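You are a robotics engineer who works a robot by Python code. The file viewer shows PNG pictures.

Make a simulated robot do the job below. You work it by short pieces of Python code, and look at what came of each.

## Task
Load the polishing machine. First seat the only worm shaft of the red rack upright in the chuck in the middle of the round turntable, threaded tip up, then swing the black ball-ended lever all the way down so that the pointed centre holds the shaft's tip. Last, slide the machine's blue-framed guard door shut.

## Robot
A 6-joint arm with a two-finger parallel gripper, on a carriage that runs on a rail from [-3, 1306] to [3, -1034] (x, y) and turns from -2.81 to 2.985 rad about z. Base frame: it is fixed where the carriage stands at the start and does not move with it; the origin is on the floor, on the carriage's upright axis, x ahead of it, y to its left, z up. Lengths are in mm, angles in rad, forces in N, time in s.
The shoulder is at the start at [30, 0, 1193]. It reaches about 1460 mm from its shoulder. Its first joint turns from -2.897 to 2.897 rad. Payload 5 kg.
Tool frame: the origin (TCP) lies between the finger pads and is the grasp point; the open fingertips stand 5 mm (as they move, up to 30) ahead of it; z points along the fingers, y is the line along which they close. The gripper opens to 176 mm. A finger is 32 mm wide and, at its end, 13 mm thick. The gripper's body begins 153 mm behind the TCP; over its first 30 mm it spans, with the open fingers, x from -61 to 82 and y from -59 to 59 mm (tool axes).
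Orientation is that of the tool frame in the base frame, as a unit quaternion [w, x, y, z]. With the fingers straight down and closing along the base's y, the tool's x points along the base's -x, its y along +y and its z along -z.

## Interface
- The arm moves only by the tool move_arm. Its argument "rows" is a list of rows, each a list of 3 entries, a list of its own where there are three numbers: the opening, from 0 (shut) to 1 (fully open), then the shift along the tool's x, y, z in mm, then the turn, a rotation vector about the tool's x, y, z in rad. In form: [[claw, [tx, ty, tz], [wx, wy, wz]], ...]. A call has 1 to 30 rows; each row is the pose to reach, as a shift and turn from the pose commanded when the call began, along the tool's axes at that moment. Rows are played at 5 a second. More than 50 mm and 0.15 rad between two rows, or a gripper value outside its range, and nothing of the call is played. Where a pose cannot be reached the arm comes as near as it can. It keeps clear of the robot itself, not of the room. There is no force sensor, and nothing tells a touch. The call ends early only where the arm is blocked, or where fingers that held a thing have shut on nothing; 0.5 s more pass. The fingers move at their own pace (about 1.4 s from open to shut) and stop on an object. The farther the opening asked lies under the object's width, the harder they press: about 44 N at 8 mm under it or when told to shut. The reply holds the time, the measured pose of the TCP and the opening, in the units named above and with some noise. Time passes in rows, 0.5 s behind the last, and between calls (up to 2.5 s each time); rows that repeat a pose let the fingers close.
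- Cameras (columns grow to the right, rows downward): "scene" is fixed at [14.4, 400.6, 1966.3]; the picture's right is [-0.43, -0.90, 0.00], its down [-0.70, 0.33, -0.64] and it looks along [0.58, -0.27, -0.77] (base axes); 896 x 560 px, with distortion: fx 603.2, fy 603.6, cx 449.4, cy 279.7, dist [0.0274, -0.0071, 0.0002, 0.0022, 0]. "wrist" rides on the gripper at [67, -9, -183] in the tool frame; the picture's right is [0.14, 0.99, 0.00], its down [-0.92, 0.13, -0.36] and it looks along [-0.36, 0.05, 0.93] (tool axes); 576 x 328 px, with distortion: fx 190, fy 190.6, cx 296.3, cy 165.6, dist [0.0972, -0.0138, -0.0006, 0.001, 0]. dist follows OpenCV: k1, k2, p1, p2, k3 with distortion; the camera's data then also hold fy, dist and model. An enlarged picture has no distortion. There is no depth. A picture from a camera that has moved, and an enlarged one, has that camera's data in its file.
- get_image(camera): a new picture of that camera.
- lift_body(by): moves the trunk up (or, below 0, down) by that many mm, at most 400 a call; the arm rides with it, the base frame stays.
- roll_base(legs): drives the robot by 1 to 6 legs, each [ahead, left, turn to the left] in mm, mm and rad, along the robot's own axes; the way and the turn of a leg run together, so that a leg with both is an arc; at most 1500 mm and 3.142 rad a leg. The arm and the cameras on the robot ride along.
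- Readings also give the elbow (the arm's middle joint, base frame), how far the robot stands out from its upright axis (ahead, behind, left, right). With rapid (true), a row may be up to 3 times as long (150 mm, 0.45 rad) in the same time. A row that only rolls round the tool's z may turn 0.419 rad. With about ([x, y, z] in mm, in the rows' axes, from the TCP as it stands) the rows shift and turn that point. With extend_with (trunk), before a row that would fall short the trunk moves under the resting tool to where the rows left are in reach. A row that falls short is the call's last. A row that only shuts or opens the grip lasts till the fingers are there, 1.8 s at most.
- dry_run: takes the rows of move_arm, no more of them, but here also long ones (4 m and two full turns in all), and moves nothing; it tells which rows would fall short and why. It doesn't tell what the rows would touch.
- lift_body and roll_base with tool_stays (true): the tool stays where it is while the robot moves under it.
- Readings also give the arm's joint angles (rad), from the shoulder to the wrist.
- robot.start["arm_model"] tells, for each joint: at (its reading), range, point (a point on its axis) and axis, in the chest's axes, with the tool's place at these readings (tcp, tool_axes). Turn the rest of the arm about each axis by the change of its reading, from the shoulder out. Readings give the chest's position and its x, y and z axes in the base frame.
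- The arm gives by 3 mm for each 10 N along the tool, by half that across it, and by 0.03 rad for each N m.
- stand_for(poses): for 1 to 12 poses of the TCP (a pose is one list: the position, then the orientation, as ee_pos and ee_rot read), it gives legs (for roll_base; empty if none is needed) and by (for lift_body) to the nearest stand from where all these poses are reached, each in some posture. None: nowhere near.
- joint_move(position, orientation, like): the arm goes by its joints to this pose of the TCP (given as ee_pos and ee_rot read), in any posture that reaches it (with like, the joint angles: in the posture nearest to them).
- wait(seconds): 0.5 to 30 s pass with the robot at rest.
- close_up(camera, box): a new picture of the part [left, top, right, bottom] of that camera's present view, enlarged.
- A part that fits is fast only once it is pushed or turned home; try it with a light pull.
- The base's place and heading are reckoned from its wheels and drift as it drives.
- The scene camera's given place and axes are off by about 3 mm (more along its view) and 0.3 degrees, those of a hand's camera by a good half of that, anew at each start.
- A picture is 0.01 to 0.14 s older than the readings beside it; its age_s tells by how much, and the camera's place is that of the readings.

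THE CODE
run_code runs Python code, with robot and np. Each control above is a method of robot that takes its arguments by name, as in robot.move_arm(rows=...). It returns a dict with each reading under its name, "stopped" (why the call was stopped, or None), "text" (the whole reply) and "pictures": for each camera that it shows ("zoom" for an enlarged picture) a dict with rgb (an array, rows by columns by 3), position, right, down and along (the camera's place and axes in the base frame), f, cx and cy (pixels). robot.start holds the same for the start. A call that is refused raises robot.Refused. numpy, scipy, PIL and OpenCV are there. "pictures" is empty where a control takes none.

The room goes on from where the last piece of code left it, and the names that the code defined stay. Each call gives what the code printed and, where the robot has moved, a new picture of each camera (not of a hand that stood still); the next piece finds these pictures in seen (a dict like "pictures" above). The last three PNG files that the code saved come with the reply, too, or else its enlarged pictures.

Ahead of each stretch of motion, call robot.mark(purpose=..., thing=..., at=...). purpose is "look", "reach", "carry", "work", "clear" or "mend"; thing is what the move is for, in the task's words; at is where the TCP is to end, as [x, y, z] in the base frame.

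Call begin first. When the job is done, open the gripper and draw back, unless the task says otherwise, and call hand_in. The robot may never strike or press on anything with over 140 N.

Request:
begin()

```text
The code runs in /workdir/runs/start0.
t: 0.0
ee_pos: [498.2, 164.4, 1538.8]
ee_rot: [0.0, 0.0, 1.0, 0.0]
finger_gap: 176.1
joint angles: [-0.339, -0.033, 0.0, 1.639, 0.0, 1.536, 0.339]
elbow: [54.3, 8.2, 1846.1]
trunk travel left (down, up): [-160.0, 190.0]
robot x, y, heading: [-0.6, -2.7, -0.0]
stands out: [558.0, 247.0, 1537.0, 1264.0]
chest position: [1.5, -0.3, 1192.2]
chest axes: [[1.0, 0.0, 0.0], [0.0, 1.0, 0.0], [0.0, 0.0, 1.0]]
at 0 s; pictures: scene, wrist
```

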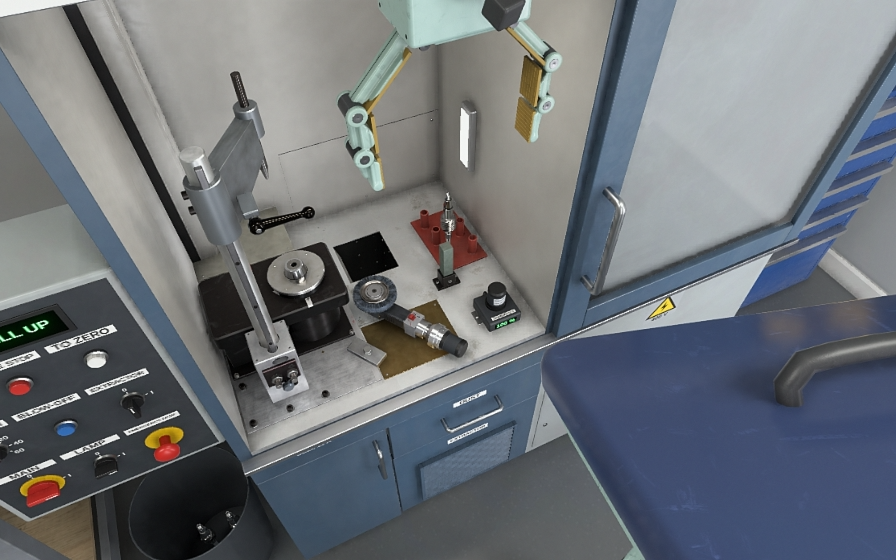

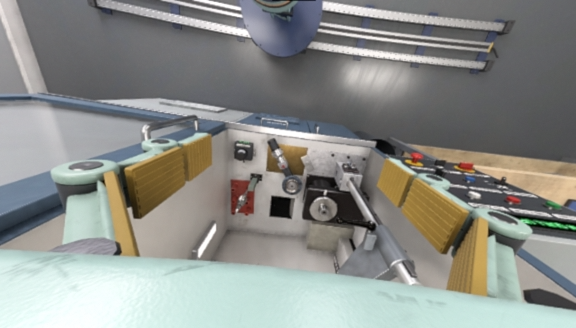

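```python
import json, cv2
from PIL import Image
print(robot.start.keys())
print(robot.start["arm_model"])
for k,v in robot.start['pictures'].items():
    print(k,{a:b for a,b in v.items() if a!='rgb'})
def zoom(cam,box,name):
    r=robot.close_up(camera=cam,box=box)
    p=r['pictures']['zoom']
    Image.fromarray(p['rgb']).save(name+'.png')
    print(name,p['rgb'].shape,{a:b for a,b in p.items() if a!='rgb'})
    return p
z1=zoom('scene',[390,170,540,300],'z1')
z2=zoom('scene',[160,60,360,320],'z2')
z3=zoom('scene',[230,190,380,320],'z3')
```

```text
dict_keys(['stopped', 'text', 't', 'ee_pos', 'ee_rot', 'finger_gap', 'joint angles', 'elbow', 'trunk travel left (down, up)', 'robot x, y, heading', 'stands out', 'chest position', 'chest axes', 'pictures', 'arm_model'])
{'at': [-0.3379, -0.03281, 0.0, 1.63904, -0.00017, 1.53537, 0.3379], 'range': [[-2.86234, 2.86234], [-1.46608, 2.05949], [0.0, 0.0], [0.03491, 2.56563], [-2.86234, 2.86234], [-2.00713, 2.00713], [-3.00197, 3.00197]], 'point': [[30.0, 0.0, -178.0], [30.0, 0.0, 0.0], [24.0, -2.1, 194.8], [52.3, 7.8, 650.7], [195.8, 58.2, 690.4], [497.4, 164.2, 679.0], [497.4, 164.2, 609.0]], 'axis': [[0.0, 0.0, -1.0], [-0.3314, 0.9435, 0.0], [0.0, 0.0, 0.0], [-0.3314, 0.9435, 0.0], [0.9429, 0.3312, -0.0354], [-0.3314, 0.9435, -0.0001], [0.0001, -0.0001, -1.0]], 'slides': [False, False, False, False, False, False, False], 'tcp': [497.4, 164.2, 346.0], 'tool_axes': [[-1.0, 0.0, -0.0001], [0.0, 1.0, -0.0001], [0.0001, -0.0001, -1.0]]}
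scene {'position': array([  14.4,  400.6, 1966.3]), 'right': array([-0.4257, -0.9049,  0.    ]), 'down': array([-0.6984,  0.3285, -0.6359]), 'along': array([ 0.5754, -0.2707, -0.7718]), 'f': 603.2, 'cx': 449.4, 'cy': 279.7, 'fy': 603.6, 'dist': array([ 0.0274, -0.0071,  0.0002,  0.0022,  0.    ]), 'model': 'radial', 'age_s': 0.026}
wrist {'position': array([ 431. ,  154.7, 1723.5]), 'right': array([-1.386e-01,  9.903e-01,  5.000e-04]), 'down': array([0.9229, 0.1291, 0.3628]), 'along': array([ 0.3592,  0.0508, -0.9319]), 'f': 190.0, 'cx': 296.3, 'cy': 165.6, 'fy': 190.6, 'dist': array([ 0.0972, -0.0138, -0.0006,  0.001 ,  0.    ]), 'model': 'radial', 'age_s': 0.048}
z1 (563, 896, 3) {'position': array([  14.4,  400.6, 1966.3]), 'right': array([-0.4257, -0.9049,  0.    ]), 'down': array([-0.6984,  0.3285, -0.6359]), 'along': array([ 0.5754, -0.2707, -0.7718]), 'f': 2615.8, 'cx': 380.7, 'cy': 475.2, 'age_s': 0.026}
z2 (563, 896, 3) {'position': array([  14.4,  400.6, 1966.3]), 'right': array([-0.4257, -0.9049,  0.    ]), 'down': array([-0.6984,  0.3285, -0.6359]), 'along': array([ 0.5754, -0.2707, -0.7718]), 'f': 1310.7, 'cx': 858.5, 'cy': 475.5, 'age_s': 0.026}
z3 (563, 896, 3) {'position': array([  14.4,  400.6, 1966.3]), 'right': array([-0.4257, -0.9049,  0.    ]), 'down': array([-0.6984,  0.3285, -0.6359]), 'along': array([ 0.5754, -0.2707, -0.7718]), 'f': 2615.8, 'cx': 1073.5, 'cy': 388.3, 'age_s': 0.026}
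at 0 s; pictures: z1.png, z2.png, z3.png
```

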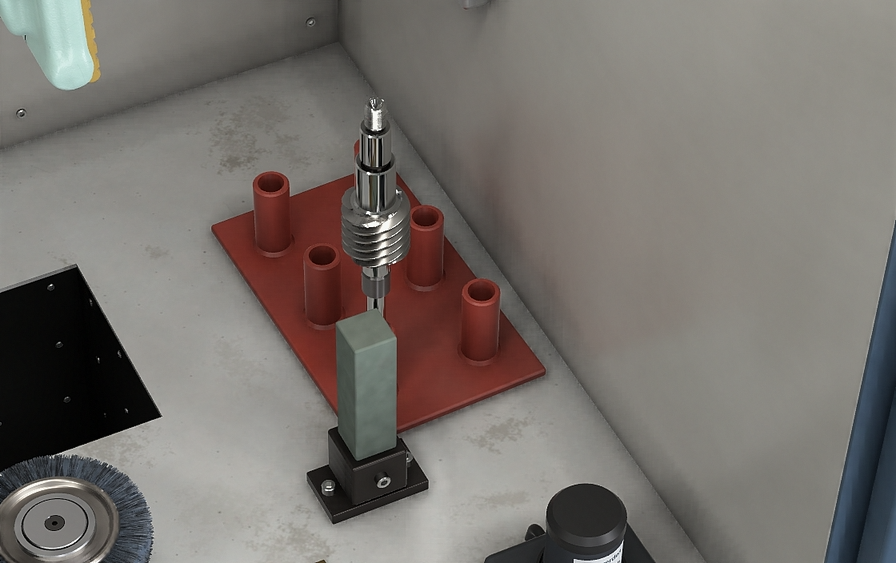

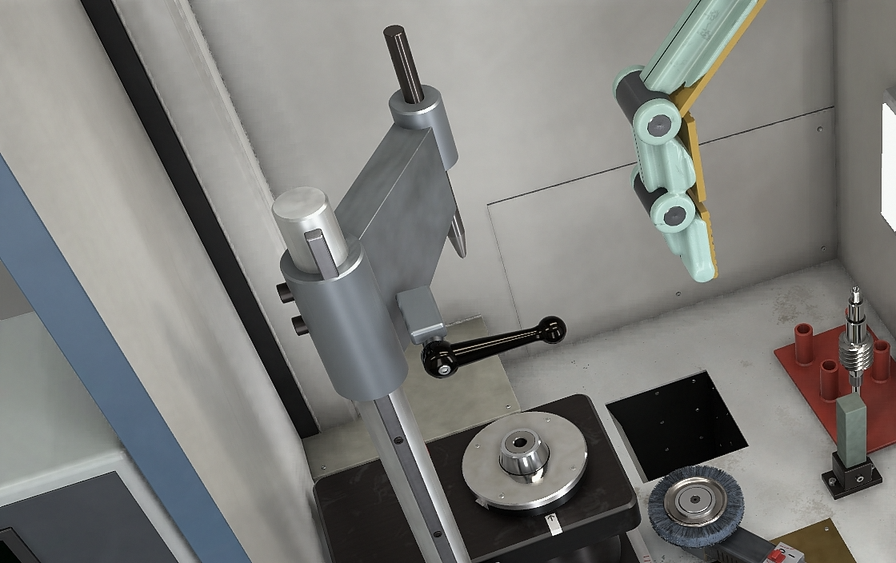

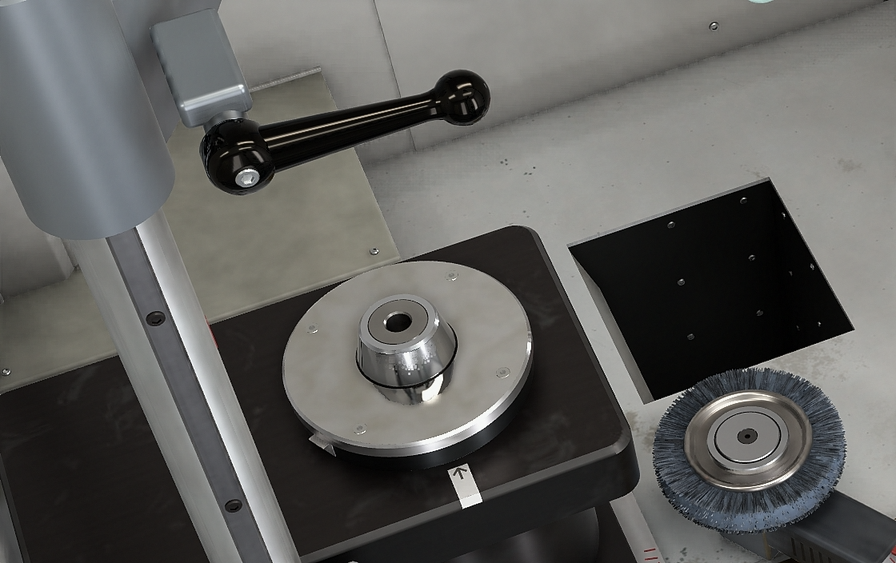

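```python
w1=zoom('wrist',[215,160,311,224],'w1')
w2=zoom('wrist',[290,170,386,234],'w2')
w3=zoom('wrist',[290,170,440,300],'w3')
```

```text
w1 (326, 576, 3) {'position': array([ 431. ,  154.7, 1723.5]), 'right': array([-1.386e-01,  9.903e-01,  5.000e-04]), 'down': array([0.9229, 0.1291, 0.3628]), 'along': array([ 0.3592,  0.0508, -0.9319]), 'f': 980.1, 'cx': 456.4, 'cy': 28.6, 'age_s': 0.048}
w2 (326, 576, 3) {'position': array([ 431. ,  154.7, 1723.5]), 'right': array([-1.386e-01,  9.903e-01,  5.000e-04]), 'down': array([0.9229, 0.1291, 0.3628]), 'along': array([ 0.3592,  0.0508, -0.9319]), 'f': 983.7, 'cx': 76.9, 'cy': -22.6, 'age_s': 0.048}
w3 (326, 576, 3) {'position': array([ 431. ,  154.7, 1723.5]), 'right': array([-1.386e-01,  9.903e-01,  5.000e-04]), 'down': array([0.9229, 0.1291, 0.3628]), 'along': array([ 0.3592,  0.0508, -0.9319]), 'f': 498.2, 'cx': 116.6, 'cy': -11.3, 'age_s': 0.048}
at 0 s; pictures: w1.png, w2.png, w3.png
```

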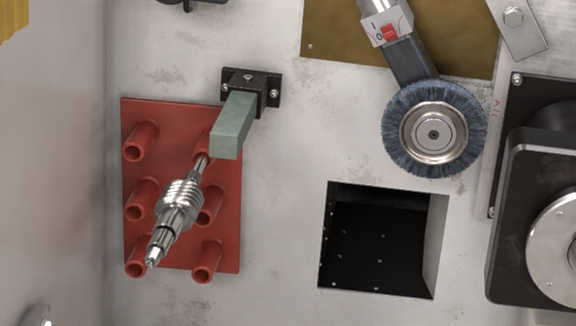

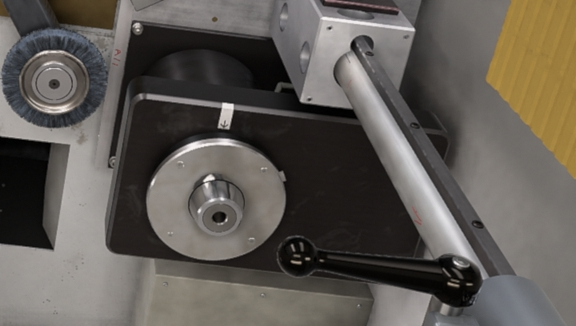

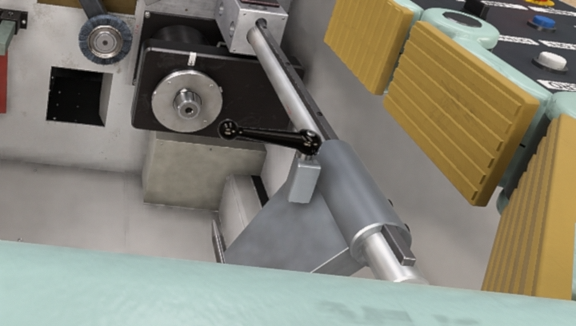

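```python
np.set_printoptions(precision=1,suppress=True)
def ray(p,u,v):
    if 'dist' in p:
        K=np.array([[p['f'],0,p['cx']],[0,p['fy'],p['cy']],[0,0,1]])
        x,y=cv2.undistortPoints(np.array([[[u,v]]],float),K,np.array(p['dist']))[0,0]
    else:
        x=(u-p['cx'])/p['f'];y=(v-p['cy'])/p['f']
    d=p['right']*x+p['down']*y+p['along']
    return np.array(p['position'],float),d/np.linalg.norm(d)
def tri(*obs):
    A=np.zeros((3,3));b=np.zeros(3);R=[ray(*o) for o in obs]
    for o,d in R:
        M=np.eye(3)-np.outer(d,d);A+=M;b+=M@o
    X=np.linalg.solve(A,b)
    return X,[round(float(np.linalg.norm(np.cross(X-o,d))),1) for o,d in R]
def plane(p,u,v,ax,val):
    o,d=ray(p,u,v);return o+d*(val-o[ax])/d[ax]
def proj(p,X):
    q=np.array(X,float)-p['position'];x=q@p['right']/(q@p['along']);y=q@p['down']/(q@p['along'])
    if 'dist' in p:
        k1,k2,p1,p2,k3=p['dist'];r=x*x+y*y;s=1+k1*r+k2*r*r
        x,y=x*s+2*p1*x*y+p2*(r+2*x*x),y*s+p1*(r+2*y*y)+2*p2*x*y
    return np.array([p['f']*x+p['cx'],p.get('fy',p['f'])*y+p['cy']])
print('tip',tri((z1,375,102),(w1,151,262)))
print('chuck',tri((z3,398,321),(w2,219.5,218)))
print('ball',tri((z3,462,97),(w2,297,256)))
print('hub screw',tri((z3,247,178),(w2,459,263)))
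print('brush',tri((z3,747,436),(w1,433.5,134.5)))
print('tube front right',tri((z1,481,290),(w1,133,153)))
print('tube mid right',tri((z1,426,215),(w1,134,213)))
print('tube mid left',tri((z1,322,254),(w1,203,217)))
print('tube back left',tri((z1,271,182),(w1,203,275)))
print('plate corner',tri((z1,546,371),(w1,121,98)))
print('plate corner',tri((z1,212,227),(w1,239,273)))
print('stone top',tri((z1,336,322),(w1,235,159)),tri((z1,397,338),(w1,210,134)))
print('hole corner',tri((z3,770,178),(w1,318,287)),tri((z3,568,245),(w1,434,299)))
zz=zoom('scene',[410,180,490,274],'zz')
zd=zoom('scene',[540,160,680,350],'zd')
wd=zoom('wrist',[110,90,240,170],'wd')
```

```text
tip (array([ 934.4,  -28.9, 1039.4]), [0.0, 0.0])
chuck (array([ 905.9,  344.1, 1011.3]), [2.1, 2.1])
ball (array([ 728.6,  310.5, 1302.8]), [1.4, 1.4])
hub screw (array([ 717.3,  391.2, 1307.6]), [2.0, 2.0])
brush (array([861.8, 192.7, 889.6]), [1.1, 1.1])
tube front right (array([936.5, -97. , 865.2]), [0.3, 0.3])
tube mid right (array([1005.2,  -94.7,  865.5]), [0.5, 0.5])
tube mid left (array([997. , -23.8, 870.8]), [0.1, 0.1])
tube back left (array([1069. ,  -21.9,  867. ]), [0.9, 0.9])
plate corner (array([ 904.8, -125.7,  813.3]), [0.4, 0.4])
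plate corner (array([1103. ,    5.6,  810. ]), [1.2, 1.2])
stone top (array([887.2,  16.3, 938.1]), [0.1, 0.1]) (array([865.9,  -8.7, 935.2]), [0.9, 0.9])
hole corner (array([1108.1,   93.5,  810.8]), [1.9, 1.9]) (array([1103.5,  223.5,  814.8]), [1.5, 1.5])
zz (563, 896, 3) {'position': array([  14.4,  400.6, 1966.3]), 'right': array([-0.4, -0.9,  0. ]), 'down': array([-0.7,  0.3, -0.6]), 'along': array([ 0.6, -0.3, -0.8]), 'f': 3617.8, 'cx': 444.5, 'cy': 597.2, 'age_s': 0.026}
zd (563, 896, 3) {'position': array([  14.4,  400.6, 1966.3]), 'right': array([-0.4, -0.9,  0. ]), 'down': array([-0.7,  0.3, -0.6]), 'along': array([ 0.6, -0.3, -0.8]), 'f': 1792.9, 'cx': -26.8, 'cy': 354.7, 'age_s': 0.026}
wd (326, 576, 3) {'position': array([ 431. ,  154.7, 1723.5]), 'right': array([-0.1,  1. ,  0. ]), 'down': array([0.9, 0.1, 0.4]), 'along': array([ 0.4,  0.1, -0.9]), 'f': 794.4, 'cx': 767.3, 'cy': 308.1, 'age_s': 0.048}
at 0 s; pictures: zz.png, zd.png, wd.png
```

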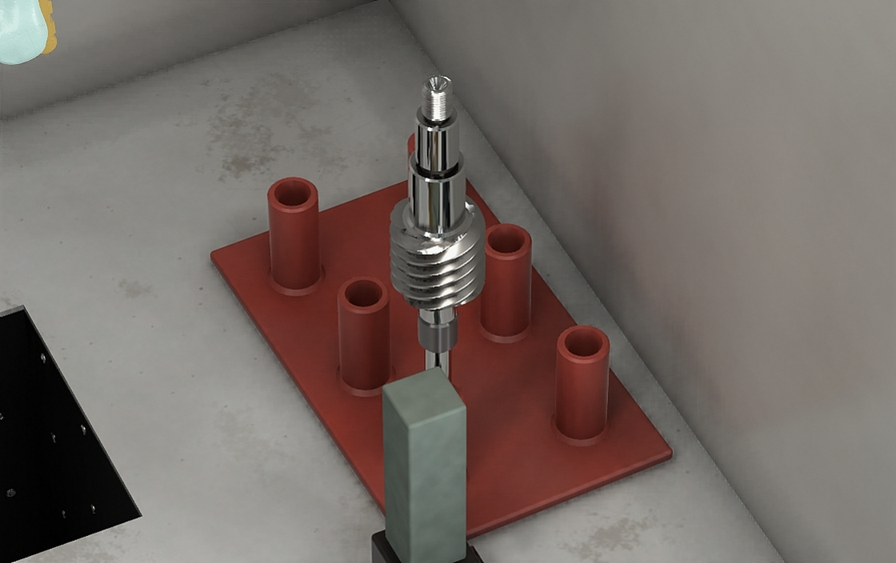

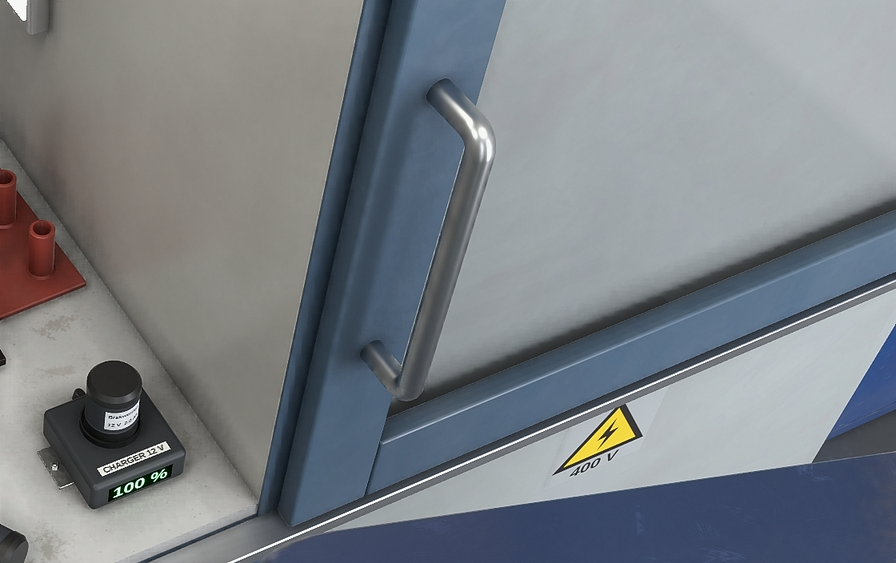

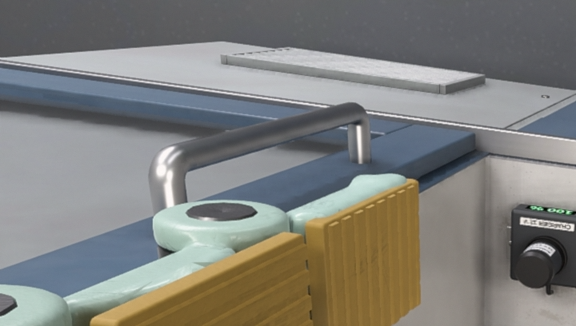

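```python
np.set_printoptions(precision=3,suppress=True)
S0=robot.start['pictures']['scene'];W0=robot.start['pictures']['wrist']
print('handle low foot',tri((zd,371,352),(wd,360,158)))
print('handle low corner',tri((zd,405,390),(wd,357,112)))
print('handle up corner',tri((zd,482,135),(wd,166,163)))
print('door corner',tri((zd,293,527),(wd,476,133)))
print('floor corner',tri((zd,257,514),(wd,490,155)))
for n,(u,v) in dict(fl_front_right=(545,333),fl_front_left=(251,456),back_right=(441,181),door_corner=(558,337),rail_left=(245,473),door_r=(797,240)).items():
    print(n,plane(S0,u,v,2,812))
# shaft profile
def onvert(p,u,v,xy):
    o,d=ray(p,u,v);t=((np.array(xy)-o[:2])@d[:2])/(d[:2]@d[:2]);X=o+t*d
    return X,t*(d@p['along'])/p['f']
xy=(934.4,-28.9)
for n,(u,v,w) in dict(top=(438,83,24),sh1=(437,116,44),sh2=(437,164,57),wormtop=(438,217,95),wormbot=(438,278,93),collar_t=(437.5,312,40),collar_b=(437.5,340,40),stem=(437.5,365,26)).items():
    X,s=onvert(zz,u,v,xy);print(n,X,w*s)
for n,(u,v) in dict(ctip=(464,258),ctop=(394,32),housing_top=(415,100),housing_bot=(436,160)).items():
    print(n,onvert(z2,u,v,(905.9,344.1)))
zc=zoom('scene',[260,235,340,305],'zc')
zl=zoom('scene',[215,150,335,250],'zl')
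s=robot.get_image(camera='scene')['pictures']['scene']
Image.fromarray(W0['rgb']).resize((1728,984),Image.LANCZOS).save('w0.png')
```

```text
handle low foot (array([ 614.824, -189.009, 1005.845]), [1.4, 1.4])
handle low corner (array([ 572.416, -186.726, 1012.879]), [1.1, 1.1])
handle up corner (array([ 570.429, -184.841, 1252.405]), [1.0, 1.0])
door corner (array([ 617.989, -156.411,  804.474]), [1.7, 1.7])
floor corner (array([ 642.48 , -140.539,  800.092]), [0.6, 0.6])
fl_front_right [ 636.972 -136.019  812.   ]
fl_front_left [631.91  547.546 812.   ]
back_right [1216.416 -138.18   812.   ]
door_corner [ 614.798 -157.234  812.   ]
rail_left [602.54  566.202 812.   ]
door_r [ 612.563 -875.398  812.   ]
top [ 934.169  -29.394 1038.373] 9.034053203987085
sh1 [ 934.34   -29.029 1021.555] 16.72029256893885
sh2 [934.356 -28.993 996.51 ] 21.964921477825573
wormtop [934.209 -29.308 968.025] 37.185521917037654
wormbot [934.229 -29.266 934.108] 37.075574779227765
collar_t [934.325 -29.06  914.655] 16.11248556259261
collar_b [934.335 -29.039 898.327] 16.251816712657682
stem [934.344 -29.019 883.508] 10.645876546429028
ctip (array([ 905.836,  343.104, 1241.468]), np.float64(0.8300308656618088))
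ctop (array([ 905.891,  343.951, 1450.778]), np.float64(0.7066286876449747))
housing_top (array([ 905.879,  343.767, 1394.663]), np.float64(0.7397048336872007))
housing_bot (array([ 905.75 ,  341.818, 1340.112]), np.float64(0.7721727747879551))
zc (563, 896, 3) {'position': array([  14.4,  400.6, 1966.3]), 'right': array([-0.426, -0.905,  0.   ]), 'down': array([-0.698,  0.329, -0.636]), 'along': array([ 0.575, -0.271, -0.772]), 'f': 4857.0, 'cx': 1650.8, 'cy': 359.9, 'age_s': 0.026}
zl (563, 896, 3) {'position': array([  14.4,  400.6, 1966.3]), 'right': array([-0.426, -0.905,  0.   ]), 'down': array([-0.698,  0.329, -0.636]), 'along': array([ 0.575, -0.271, -0.772]), 'f': 3403.0, 'cx': 1430.8, 'cy': 730.4, 'age_s': 0.026}
at 0 s; pictures: zc.png, zl.png, w0.png
```

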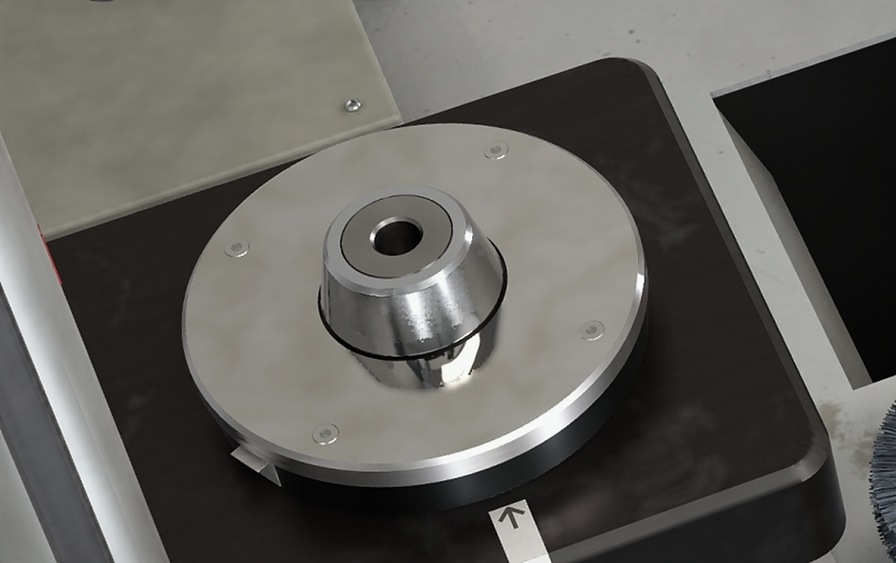

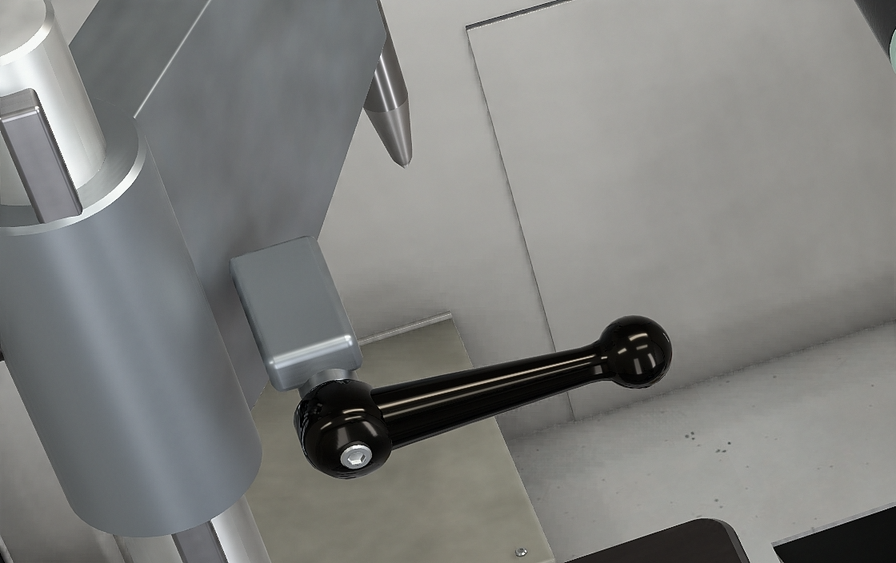

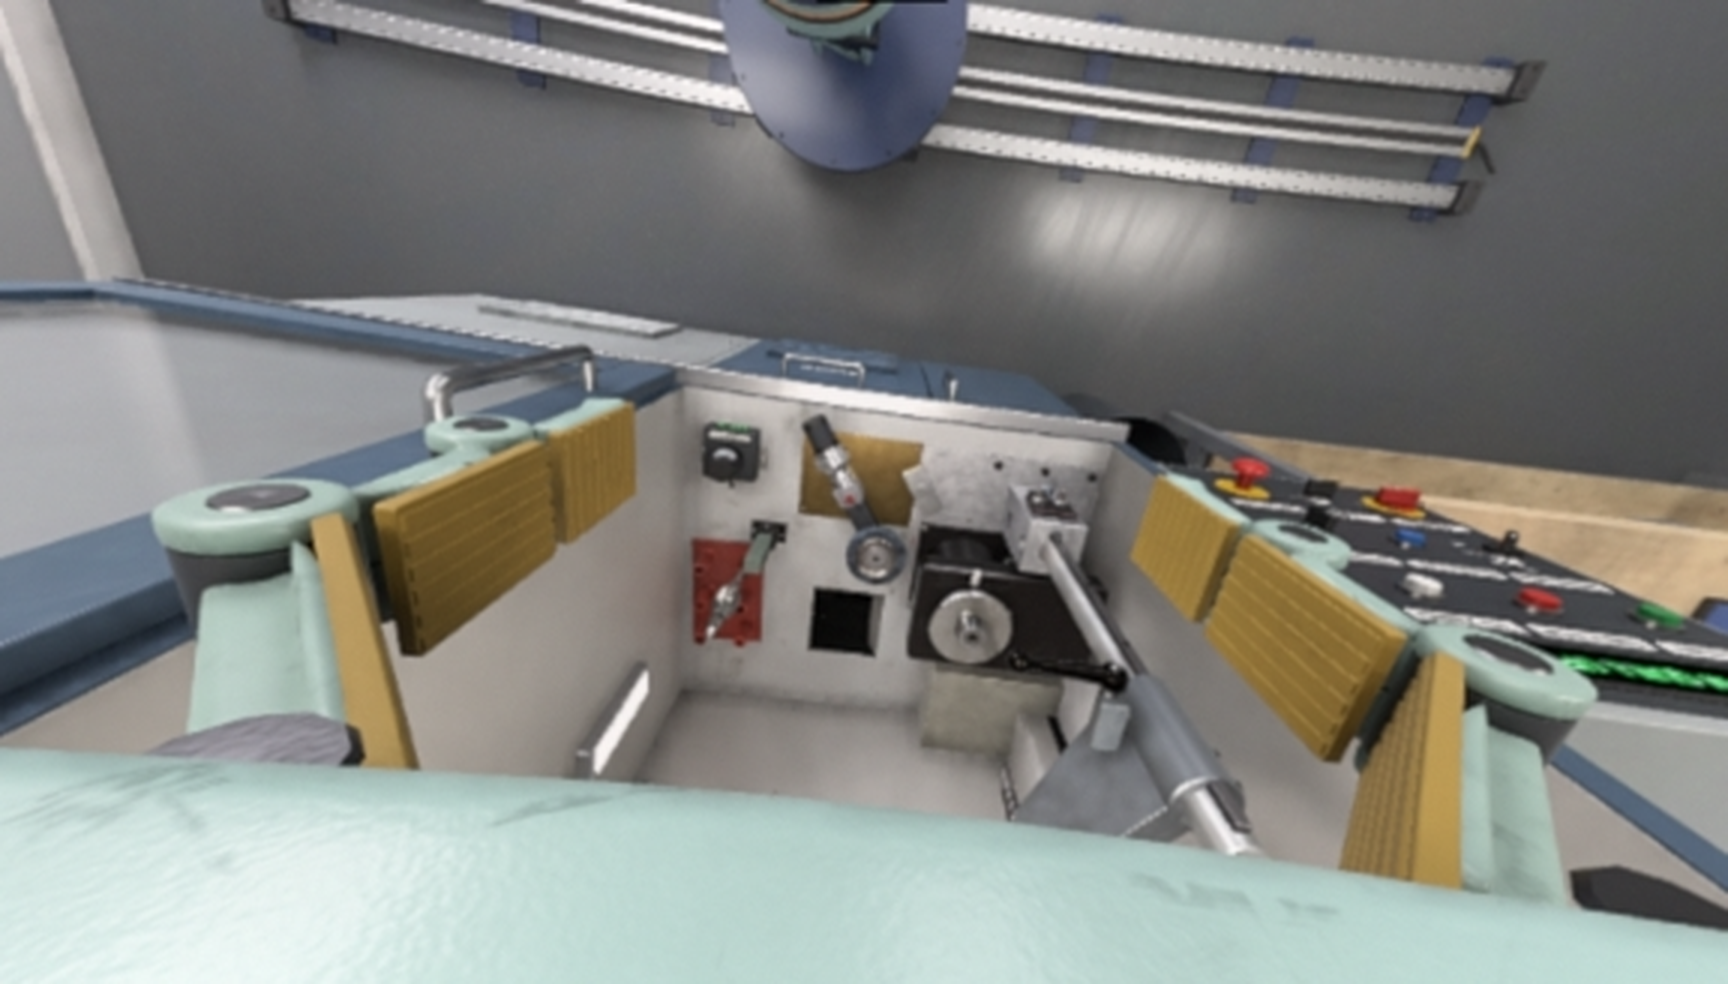

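```python
from scipy.spatial.transform import Rotation as Rot, Slerp
from scipy.optimize import least_squares
AM=robot.start['arm_model']
def fk(q,chest=np.array([0.8,0.2,1192.8]),pts=False):
    R=np.eye(3);t=np.zeros(3);P=[]
    for i in range(7):
        p=np.array(AM['point'][i]);a=np.array(AM['axis'][i])
        P.append(R@p+t+chest)
        if np.linalg.norm(a)<.5: continue
        Ri=Rot.from_rotvec(a/np.linalg.norm(a)*(q[i]-AM['at'][i])).as_matrix()
        t=R@(p-Ri@p)+t;R=R@Ri
    X=R@np.array(AM['tcp'])+t+chest;Rt=R@np.array(AM['tool_axes']).T
    return (X,Rt,P) if pts else (X,Rt)
def ik(X,R,q0,chest=np.array([0.8,0.2,1192.8])):
    idx=[0,1,3,4,5,6]
    def f(v):
        q=np.zeros(7);q[idx]=v;x,r=fk(q,chest)
        return np.r_[(x-X)/300,Rot.from_matrix(r@R.T).as_rotvec()]
    s=least_squares(f,np.array(q0)[idx]);q=np.zeros(7);q[idx]=s.x
    return q,np.linalg.norm(s.fun)
def ori(yaw,pitch,roll=0):
    y,p=np.radians([yaw,pitch])
    z=np.array([np.cos(y)*np.cos(p),np.sin(y)*np.cos(p),-np.sin(p)]);yy=np.array([-np.sin(y),np.cos(y),0])
    return np.c_[np.cross(yy,z),yy,z]@Rot.from_rotvec([0,0,np.radians(roll)]).as_matrix()
def q2R(q): return Rot.from_quat([q[1],q[2],q[3],q[0]]).as_matrix()
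def R2q(R):
    q=Rot.from_matrix(R).as_quat();return [q[3],q[0],q[1],q[2]]
CMD=[np.array(robot.start['ee_pos'],float),q2R(robot.start['ee_rot'])]
def mkrows(poses):
    return [[float(g),[float(a) for a in CMD[1].T@(X-CMD[0])],[float(a) for a in Rot.from_matrix(CMD[1].T@R).as_rotvec()]] for g,X,R in poses]
qg=[0,1,0,1.9,0,-1,0]
for n,X,R in [('pre',np.array([934,-29,953])-110*ori(-12,20)[:,2],ori(-12,20)),('pick',[934,-29,953],ori(-12,20)),('lift',[934,-29,1080],ori(-12,20)),('chuck',[906,344,1140],ori(42,20)),('lever',[715,310,1330],ori(20,15)),('lever2',[715,365,1224],ori(20,15)),('door',[571,-186,1150],ori(0,45)),('door',[571,0,1150],ori(0,45)),('door',[571,524,1150],ori(0,45))]:
    q,e=ik(np.array(X,float),R,qg);P=fk(q,pts=True)[2]
    print(n,q,round(e,4),'elbow',P[3].round(),'wrist',P[5].round())
print(plane(S0,5,12,0,615),plane(S0,58,2,0,615))
print('column top',tri((z2,298,203),(w3,425,300)))
print('col screws',tri((z3,155,318),(w2,478,225)),tri((z3,234,506),(w2,414,126)))
print('charger',onvert(zd,114,380,(735,-70)))
zt=zoom('scene',[0,0,200,125],'zt')
zr=zoom('scene',[500,280,896,560],'zr')
zg=zoom('scene',[300,0,620,200],'zg')
```

```text
pre [-0.115  0.872  0.     2.422  0.311 -1.366  0.049] 0.0 elbow [ 553.   61. 1576.] wrist [ 527.   58. 1105.]
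pick [-0.06   0.944  0.     2.196  0.269 -1.22  -0.   ] 0.0 elbow [ 582.   33. 1537.] wrist [ 628.   36. 1067.]
lift [-0.06   0.728  0.     2.225  0.294 -1.041 -0.058] 0.0 elbow [ 496.   28. 1648.] wrist [ 628.   36. 1194.]
chuck [-0.206  0.671  0.     2.088 -0.647 -0.901  0.242] 0.0 elbow [ 461.   90. 1674.] wrist [ 673.  135. 1254.]
lever [-0.482  0.214  0.     2.468  0.17  -0.855 -0.078] 0.0 elbow [ 192.   85. 1818.] wrist [ 413.  200. 1416.]
lever2 [-0.588  0.441  0.     2.492  0.259 -1.107 -0.055] 0.0 elbow [ 295.  176. 1761.] wrist [ 413.  255. 1310.]
door [ 0.548  0.199  0.     2.637 -0.794 -0.543  0.309] 0.0 elbow [ 178.  -90. 1821.] wrist [ 336. -186. 1385.]
door [ 0.001  0.148  0.     2.734 -0.001 -0.525  0.001] 0.0 elbow [ 171.    0. 1829.] wrist [ 336.   -0. 1385.]
door [-1.044  0.442  0.     2.141  1.689 -0.663 -0.838] 0.0 elbow [ 191.  276. 1761.] wrist [ 336.  524. 1385.]
[ 615.     524.132 1717.723] [ 615.     483.802 1718.011]
column top (array([ 754.943,  440.428, 1448.042]), [5.3, 5.3])
col screws (array([ 742.754,  438.905, 1230.045]), [2.3, 2.3]) (array([ 743.489,  438.644, 1111.892]), [2.3, 2.3])
charger (array([741.354, -59.972, 899.637]), np.float64(0.7620148356378637))
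zt (563, 896, 3) {'position': array([  14.4,  400.6, 1966.3]), 'right': array([-0.426, -0.905,  0.   ]), 'down': array([-0.698,  0.329, -0.636]), 'along': array([ 0.575, -0.271, -0.772]), 'f': 2728.6, 'cx': 2016.5, 'cy': 1255.3, 'age_s': 0.026}
zr (563, 896, 3) {'position': array([  14.4,  400.6, 1966.3]), 'right': array([-0.426, -0.905,  0.   ]), 'down': array([-0.698,  0.329, -0.636]), 'along': array([ 0.575, -0.271, -0.772]), 'f': 1221.6, 'cx': -12.7, 'cy': -0.6, 'age_s': 0.026}
zg (563, 896, 3) {'position': array([  14.4,  400.6, 1966.3]), 'right': array([-0.426, -0.905,  0.   ]), 'down': array([-0.698,  0.329, -0.636]), 'along': array([ 0.575, -0.271, -0.772]), 'f': 1693.2, 'cx': 419.1, 'cy': 783.1, 'age_s': 0.026}
at 0 s; pictures: zt.png, zr.png, zg.png
```

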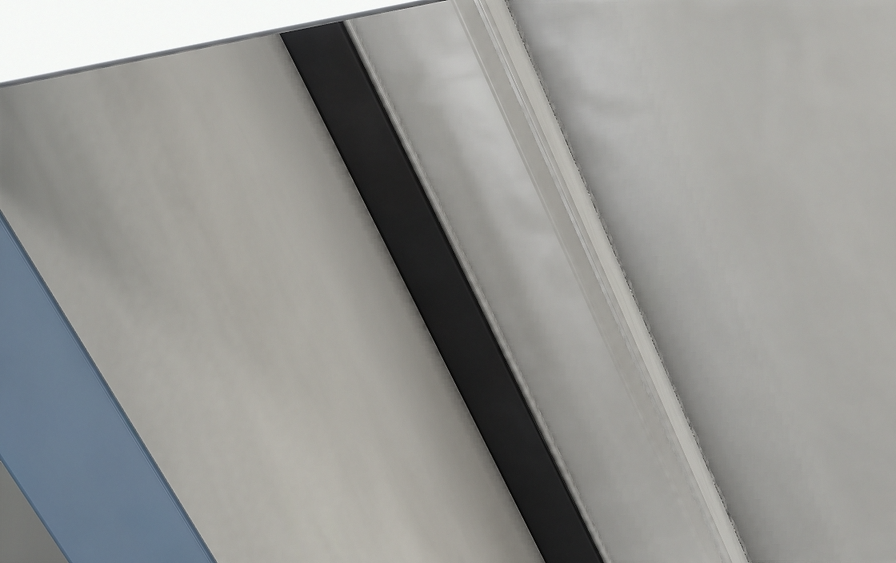

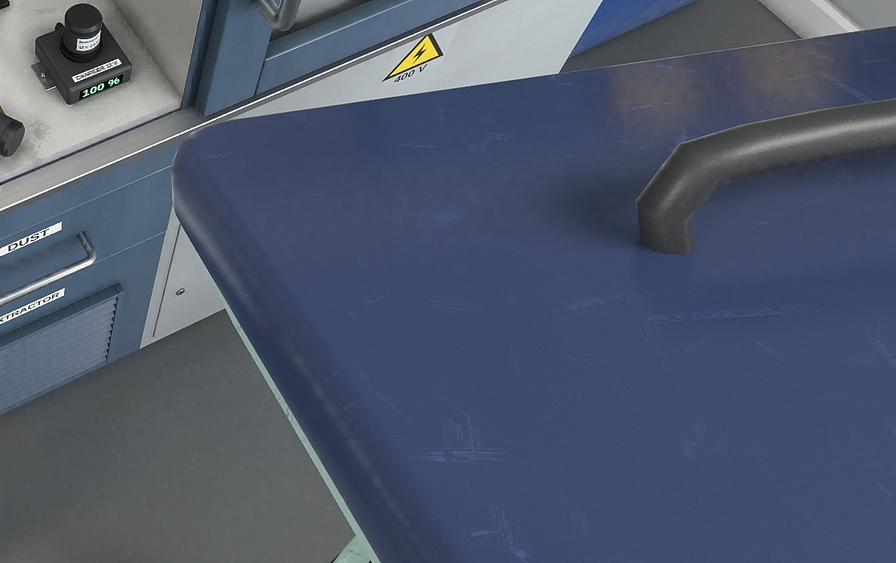

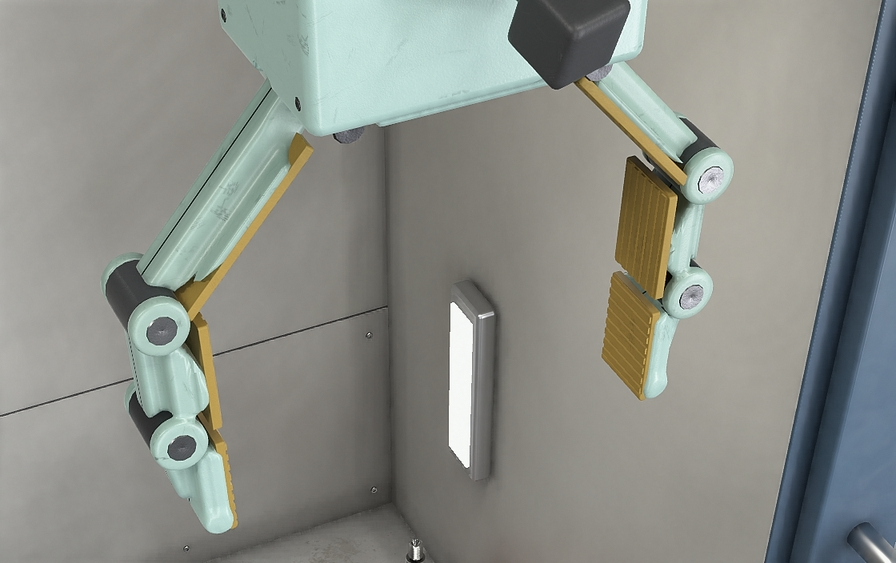

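```python
robot.mark(purpose='reach',thing='worm shaft in the red rack',at=[934,-29,953])
def show(r):
    print('stopped',r['stopped'],'t',r.get('t'))
    X=np.array(r['ee_pos']);R=q2R(r['ee_rot'])
    print('pos',X,'err',X-CMD[0],'roterr',Rot.from_matrix(R@CMD[1].T).as_rotvec(),'gap',r['finger_gap'])
    print('q',r['joint angles'],'elbow',r['elbow'],'chest',r['chest position'],'out',r['stands out'],'base',r['robot x, y, heading'])
r=robot.lift_body(by=-150)
CMD[0]=CMD[0]+[0,0,-150]
show(r);print(r['text'])
chest=np.array([0.8,0.2,1042.8])
Rp=ori(-12,20);Xpre=np.array([934,-29,953])-110*Rp[:,2]
Wa=CMD[0]-333*CMD[1][:,2];Wb=Xpre-333*Rp[:,2]
def ss(t): t=np.clip(t,0,1);return t*t*(3-2*t)
poses=[];N=24;q=np.array(r['joint angles'])
az0=np.degrees(np.arctan2(Wa[1],Wa[0]-30.8))
for i in range(1,N+1):
    s=ss(i/N);W=Wa+(Wb-Wa)*s
    az=np.degrees(np.arctan2(W[1],W[0]-30.8));b=ss((s-.62)/.38)
    R=ori(az*(1-b)-12*b,90-70*s,az0*(1-s));X=W+333*R[:,2]
    poses.append((1-(1-80/176)*s,X,R))
    q,e=ik(X,R,q,chest);print(i,X.round(),q,fk(q,chest,True)[2][3].round())
print(robot.dry_run(rows=mkrows(poses))['text'])
```

```text
stopped None t 2.4
pos [ 498.8  165.2 1389.6] err [0.6 0.8 0.8] roterr [0. 0. 0.] gap 176.1
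q [-0.337, -0.033, 0.0, 1.639, 0.0, 1.534, 0.337] elbow [52.9, 6.5, 1692.0] chest [1.1, -0.2, 1043.5] out [559.0, 247.0, 1537.0, 1264.0] base [-0.6, -2.7, -0.0]
t: 2.4
ee_pos: [498.8, 165.2, 1389.6]
ee_rot: [0.0, 0.0, 1.0, 0.0]
finger_gap: 176.1
joint angles: [-0.337, -0.033, 0.0, 1.639, 0.0, 1.534, 0.337]
elbow: [52.9, 6.5, 1692.0]
trunk travel left (down, up): [-10.0, 340.0]
robot x, y, heading: [-0.6, -2.7, -0.0]
stands out: [559.0, 247.0, 1537.0, 1264.0]
chest position: [1.1, -0.2, 1043.5]
chest axes: [[1.0, 0.0, -0.0001], [0.0, 1.0, 0.0], [0.0001, 0.0, 1.0]]
1 [ 500.  165. 1386.] [-0.337 -0.033  0.     1.646 -0.     1.523  0.336] [  53.    8. 1694.]
2 [ 506.  165. 1377.] [-0.333 -0.034  0.     1.666 -0.     1.486  0.331] [  52.    8. 1694.]
3 [ 516.  165. 1363.] [-0.328 -0.035  0.     1.697 -0.     1.427  0.323] [  52.    7. 1694.]
4 [ 529.  166. 1344.] [-0.321 -0.034  0.     1.738  0.     1.348  0.313] [  52.    7. 1694.]
5 [ 545.  166. 1323.] [-0.313 -0.033  0.     1.785  0.     1.252  0.3  ] [  53.    7. 1693.]
6 [ 563.  167. 1298.] [-0.303 -0.028  0.     1.839  0.     1.14   0.285] [  56.    8. 1693.]
7 [ 583.  166. 1272.] [-0.292 -0.02   0.     1.896  0.     1.015  0.268] [  61.    9. 1693.]
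8 [ 605.  165. 1245.] [-0.28  -0.008  0.     1.955  0.     0.878  0.25 ] [  69.   11. 1693.]
9 [ 628.  164. 1218.] [-0.267  0.01   0.     2.014  0.     0.731  0.231] [  80.   14. 1692.]
10 [ 652.  161. 1191.] [-0.254  0.033  0.     2.073  0.     0.577  0.21 ] [  95.   17. 1691.]
11 [ 676.  158. 1165.] [-0.24   0.062  0.     2.129  0.001  0.416  0.189] [ 113.   20. 1688.]
12 [ 699.  154. 1140.] [-0.226  0.097  0.     2.182  0.001  0.252  0.167] [ 136.   24. 1685.]
13 [ 721.  149. 1117.] [-0.212  0.138  0.     2.231  0.004  0.086  0.143] [ 162.   28. 1680.]
14 [ 741.  143. 1096.] [-0.198  0.184  0.     2.274 -0.004 -0.079  0.131] [ 191.   32. 1673.]
15 [ 762.  130. 1076.] [-0.185  0.234  0.     2.312  0.09  -0.241  0.039] [ 222.   36. 1664.]
16 [ 780.  107. 1059.] [-0.172  0.287  0.     2.344  0.184 -0.399 -0.026] [ 254.   39. 1653.]
17 [ 796.   79. 1043.] [-0.16   0.34   0.     2.371  0.258 -0.548 -0.06 ] [ 287.   42. 1640.]
18 [ 807.   52. 1030.] [-0.149  0.392  0.     2.391  0.309 -0.685 -0.072] [ 318.   43. 1626.]
19 [ 815.   30. 1018.] [-0.14   0.441  0.     2.406  0.341 -0.804 -0.072] [ 346.   44. 1611.]
20 [ 821.   13. 1009.] [-0.131  0.485  0.     2.417  0.355 -0.904 -0.066] [ 370.   45. 1597.]
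21 [ 826.    2. 1001.] [-0.124  0.521  0.     2.423  0.357 -0.984 -0.06 ] [ 391.   45. 1584.]
22 [830.  -4. 995.] [-0.119  0.549  0.     2.428  0.353 -1.042 -0.054] [ 406.   45. 1573.]
23 [832.  -7. 992.] [-0.116  0.567  0.     2.43   0.347 -1.078 -0.051] [ 415.   45. 1567.]
24 [833.  -8. 991.] [-0.115  0.573  0.     2.43   0.344 -1.091 -0.049] [ 418.   45. 1564.]
would fall short: row 7, 8, 9, 10, 11, 12, 13, 14, 15, 16, 17, 18, 19, 20, 21, 22, 23, 24 (row 7: the arm would meet the robot's body; short by 15.0 mm and 0.035 rad; another posture of the arm reaches the last pose; with extend_with the robot looks for a place from which the rows are in reach)
at 2 s; pictures: scene, wrist
```

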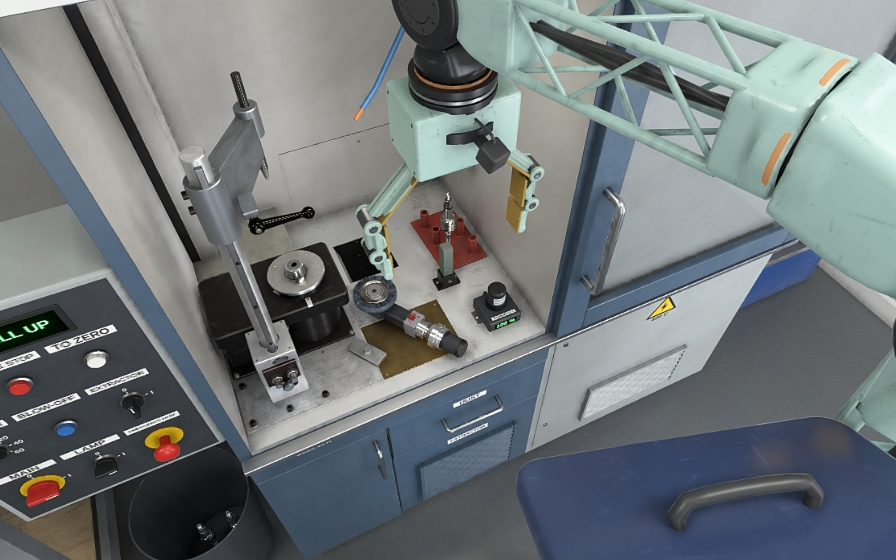

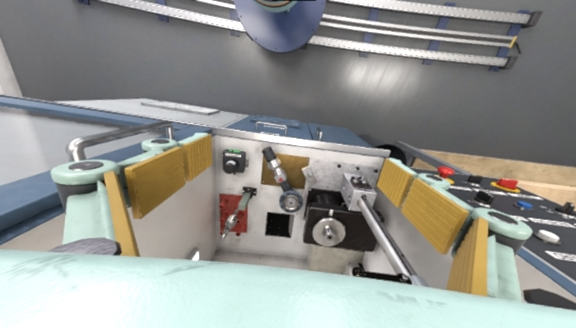

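```python
S1=seen['scene'];W1=seen['wrist']
S1s=dict(S1);S1s['position']=S1['position']+[0,0,150]
print('corner',tri((S0,548,350),(S1s,523,465)))
print('handle foot',tri((S0,790,403),(S1s,680,527)))
def dry(poses):
    return robot.dry_run(rows=mkrows(poses))['text']
for n,X,R in [('pre',Xpre,Rp),('pick',[934,-29,953],ori(-12,20)),('lift',[934,-29,1080],ori(-12,20)),('chuck',[906,344,1140],ori(42,20)),('lever',[715,310,1330],ori(20,15)),('lever2',[715,365,1224],ori(20,15)),('door',[571,-186,1200],ori(0,45)),('door',[571,0,1200],ori(0,45)),('door',[571,524,1200],ori(0,45))]:
    print(n,dry([(0.45,np.array(X,float),R)]))
    print('   ',robot.stand_for(poses=[list(map(float,X))+list(map(float,R2q(R)))])['text'])
wt=zoom('wrist',[200,0,360,90],'wt')
zr=zoom('scene',[500,280,896,560],'zr')
```

```text
corner (array([ 148.951,  279.659, 1697.883]), [0.4, 0.4])
handle foot (array([  61.383,  230.167, 1750.011]), [0.4, 0.4])
pre would fall short: row 1 (row 1: the arm would meet the robot's body; short by 305.0 mm and 0.698 rad; another posture of the arm reaches the last pose; with extend_with the robot looks for a place from which the rows are in reach)
    legs: []
by: 0.0
pick would fall short: row 1 (row 1: the arm would meet the robot's body; short by 488.0 mm and 0.942 rad; another posture of the arm reaches the last pose; with extend_with the robot looks for a place from which the rows are in reach)
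    legs: []
by: 0.0
lift would fall short: row 1 (row 1: the arm would meet the robot's body; short by 393.0 mm and 0.855 rad; another posture of the arm reaches the last pose; with extend_with the robot looks for a place from which the rows are in reach)
    legs: []
by: 0.0
chuck would fall short: row 1 (row 1: the arm would meet the robot's body; short by 436.0 mm and 1.204 rad; another posture of the arm reaches the last pose; with extend_with the robot looks for a place from which the rows are in reach)
    legs: []
by: 0.0
lever would fall short: row 1 (row 1: the arm would meet the robot's body; short by 16.0 mm and 0.087 rad; the last pose is in reach with the trunk moved by 150.0 mm; with extend_with the robot looks for a place from which the rows are in reach)
    legs: [[-0.2, 77.6, 0.0]]
by: 0.0
lever2 would fall short: row 1 (row 1: the arm would meet the robot's body; short by 93.0 mm and 0.367 rad; the last pose is in reach with the trunk moved by 50.0 mm; with extend_with the robot looks for a place from which the rows are in reach)
    legs: []
by: 100.0
door would fall short: row 1 (row 1: the arm would meet the robot's body; short by 69.0 mm and 0.14 rad; another posture of the arm reaches the last pose; with extend_with the robot looks for a place from which the rows are in reach)
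    legs: []
by: 0.0
door every row is in reach
    legs: []
by: 0.0
door would fall short: row 1 (row 1: the arm would meet the robot's body; short by 291.0 mm and 0.559 rad; the last pose is in reach with the trunk moved by 300.0 mm; with extend_with the robot looks for a place from which the rows are in reach)
    legs: []
by: 300.0
wt (326, 576, 3) {'position': array([ 431.3,  154.6, 1573.5]), 'right': array([-0.138,  0.99 ,  0.   ]), 'down': array([0.923, 0.129, 0.363]), 'along': array([ 0.36 ,  0.05 , -0.932]), 'f': 705.4, 'cx': 345.5, 'cy': 577.3, 'age_s': 0.032}
zr (563, 896, 3) {'position': array([  14.4,  400.6, 1966.3]), 'right': array([-0.426, -0.905,  0.   ]), 'down': array([-0.698,  0.329, -0.636]), 'along': array([ 0.575, -0.271, -0.772]), 'f': 1221.6, 'cx': -12.7, 'cy': -0.6, 'age_s': 0.043}
at 2 s; pictures: scene, wrist, wt.png, zr.png
```

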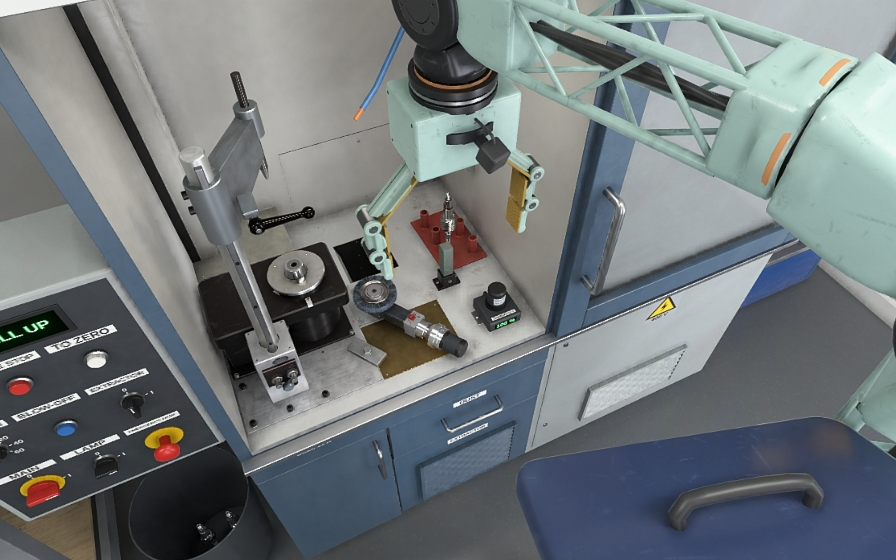

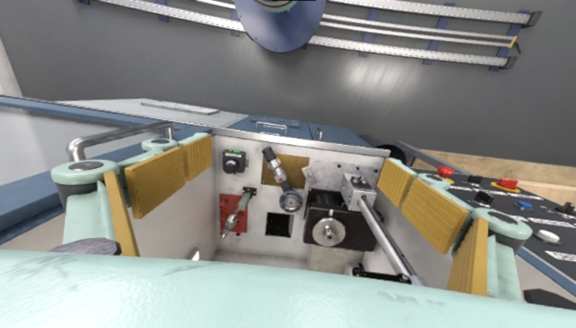

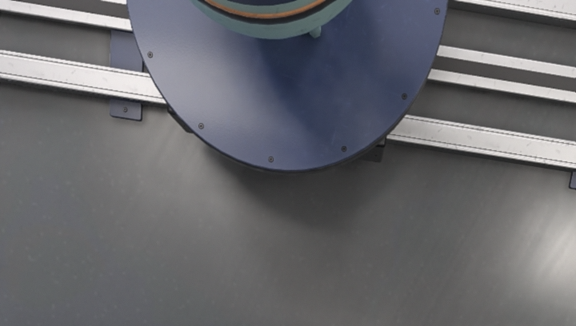

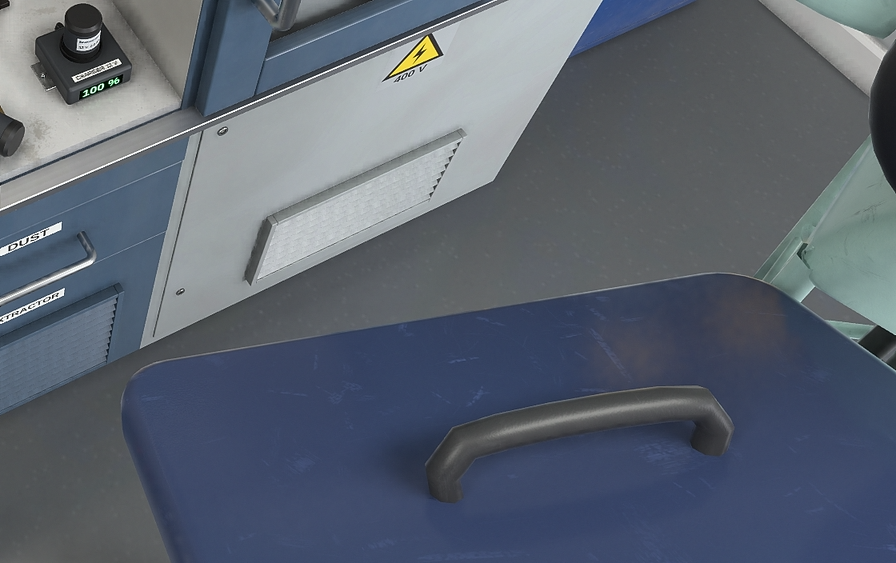

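```python
poses=[];N=22;q=np.array(r['joint angles'])
for i in range(1,N+1):
    s=0.7*ss(i/N)+0.3*i/N;W=Wa+(Wb-Wa)*s
    sy=1-(1-min(1,s/.55))**2
    W[1]=Wa[1]+(Wb[1]-Wa[1])*sy
    az=np.degrees(np.arctan2(W[1],W[0]-30.8));b=ss((s-.6)/.4)
    R=ori(az*(1-b)-12*b,90-70*s,az0*(1-sy));X=W+333*R[:,2]
    poses.append((1-(1-80/176)*s,X,R))
    q,e=ik(X,R,q,chest);print(i,X.round(),q)
print(dry(poses))
later=[(.4,np.array(X,float),R) for X,R in [([934,-29,953],ori(-12,20)),([934,-29,1080],ori(-12,20)),([906,344,1160],ori(42,20)),([906,344,1090],ori(42,20)),([810,260,1140],ori(42,20)),([660,280,1330],ori(25,15)),([715,310,1330],ori(25,15)),([715,365,1224],ori(25,15))]]
print(dry(poses+later))
```

```text
1 [ 506.  160. 1378.] [-0.324 -0.036  0.     1.666 -0.     1.49   0.316]
2 [ 516.  153. 1362.] [-0.306 -0.04   0.     1.704 -0.     1.425  0.286]
3 [ 530.  145. 1343.] [-0.283 -0.043  0.     1.75   0.     1.342  0.25 ]
4 [ 547.  136. 1321.] [-0.258 -0.044  0.     1.802  0.     1.243  0.211]
5 [ 566.  126. 1296.] [-0.231 -0.042  0.     1.859  0.     1.129  0.169]
6 [ 587.  116. 1270.] [-0.205 -0.036  0.     1.917  0.     1.004  0.129]
7 [ 609.  106. 1244.] [-0.18  -0.024  0.     1.977  0.     0.867  0.092]
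8 [ 632.   96. 1217.] [-0.158 -0.006  0.     2.036  0.     0.722  0.059]
9 [ 656.   89. 1190.] [-0.141  0.018  0.     2.093  0.     0.569  0.032]
10 [ 679.   84. 1165.] [-0.128  0.048  0.     2.147  0.001  0.41   0.013]
11 [ 702.   81. 1140.] [-0.12   0.084  0.     2.198  0.001  0.249  0.001]
12 [ 724.   82. 1118.] [-0.118  0.127  0.     2.244  0.004  0.085 -0.005]
13 [ 744.   84. 1097.] [-0.118  0.174  0.     2.285  0.02  -0.077 -0.018]
14 [ 763.   78. 1077.] [-0.117  0.225  0.     2.32   0.107 -0.237 -0.081]
15 [ 780.   65. 1060.] [-0.117  0.279  0.     2.35   0.181 -0.392 -0.113]
16 [ 795.   48. 1044.] [-0.116  0.333  0.     2.375  0.243 -0.54  -0.123]
17 [ 806.   31. 1031.] [-0.116  0.386  0.     2.394  0.29  -0.675 -0.118]
18 [ 814.   16. 1019.] [-0.116  0.436  0.     2.408  0.322 -0.795 -0.105]
19 [ 821.    4. 1009.] [-0.116  0.482  0.     2.418  0.341 -0.898 -0.089]
20 [ 826.   -3. 1001.] [-0.115  0.52   0.     2.425  0.349 -0.982 -0.072]
21 [830.  -6. 995.] [-0.115  0.551  0.     2.428  0.348 -1.047 -0.059]
22 [833.  -8. 991.] [-0.115  0.573  0.     2.43   0.344 -1.091 -0.049]
would fall short: row 8, 9, 10, 11, 12, 13, 14, 15, 16, 17, 18, 19, 20, 21, 22 (row 8: the arm would meet the robot's body; short by 12.0 mm and 0.017 rad; another posture of the arm reaches the last pose; with extend_with the robot looks for a place from which the rows are in reach)
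would fall short: row 8, 9, 10, 11, 12, 13, 14, 15, 16, 17, 18, 19, 20, 21, 22, 23, 24, 25, 26, 27, 28, 29, 30 (row 8: the arm would meet the robot's body; short by 12.0 mm and 0.017 rad; the last pose is in reach with the trunk moved by 50.0 mm; with extend_with the robot looks for a place from which the rows are in reach)
at 2 s; pictures: scene, wrist
```

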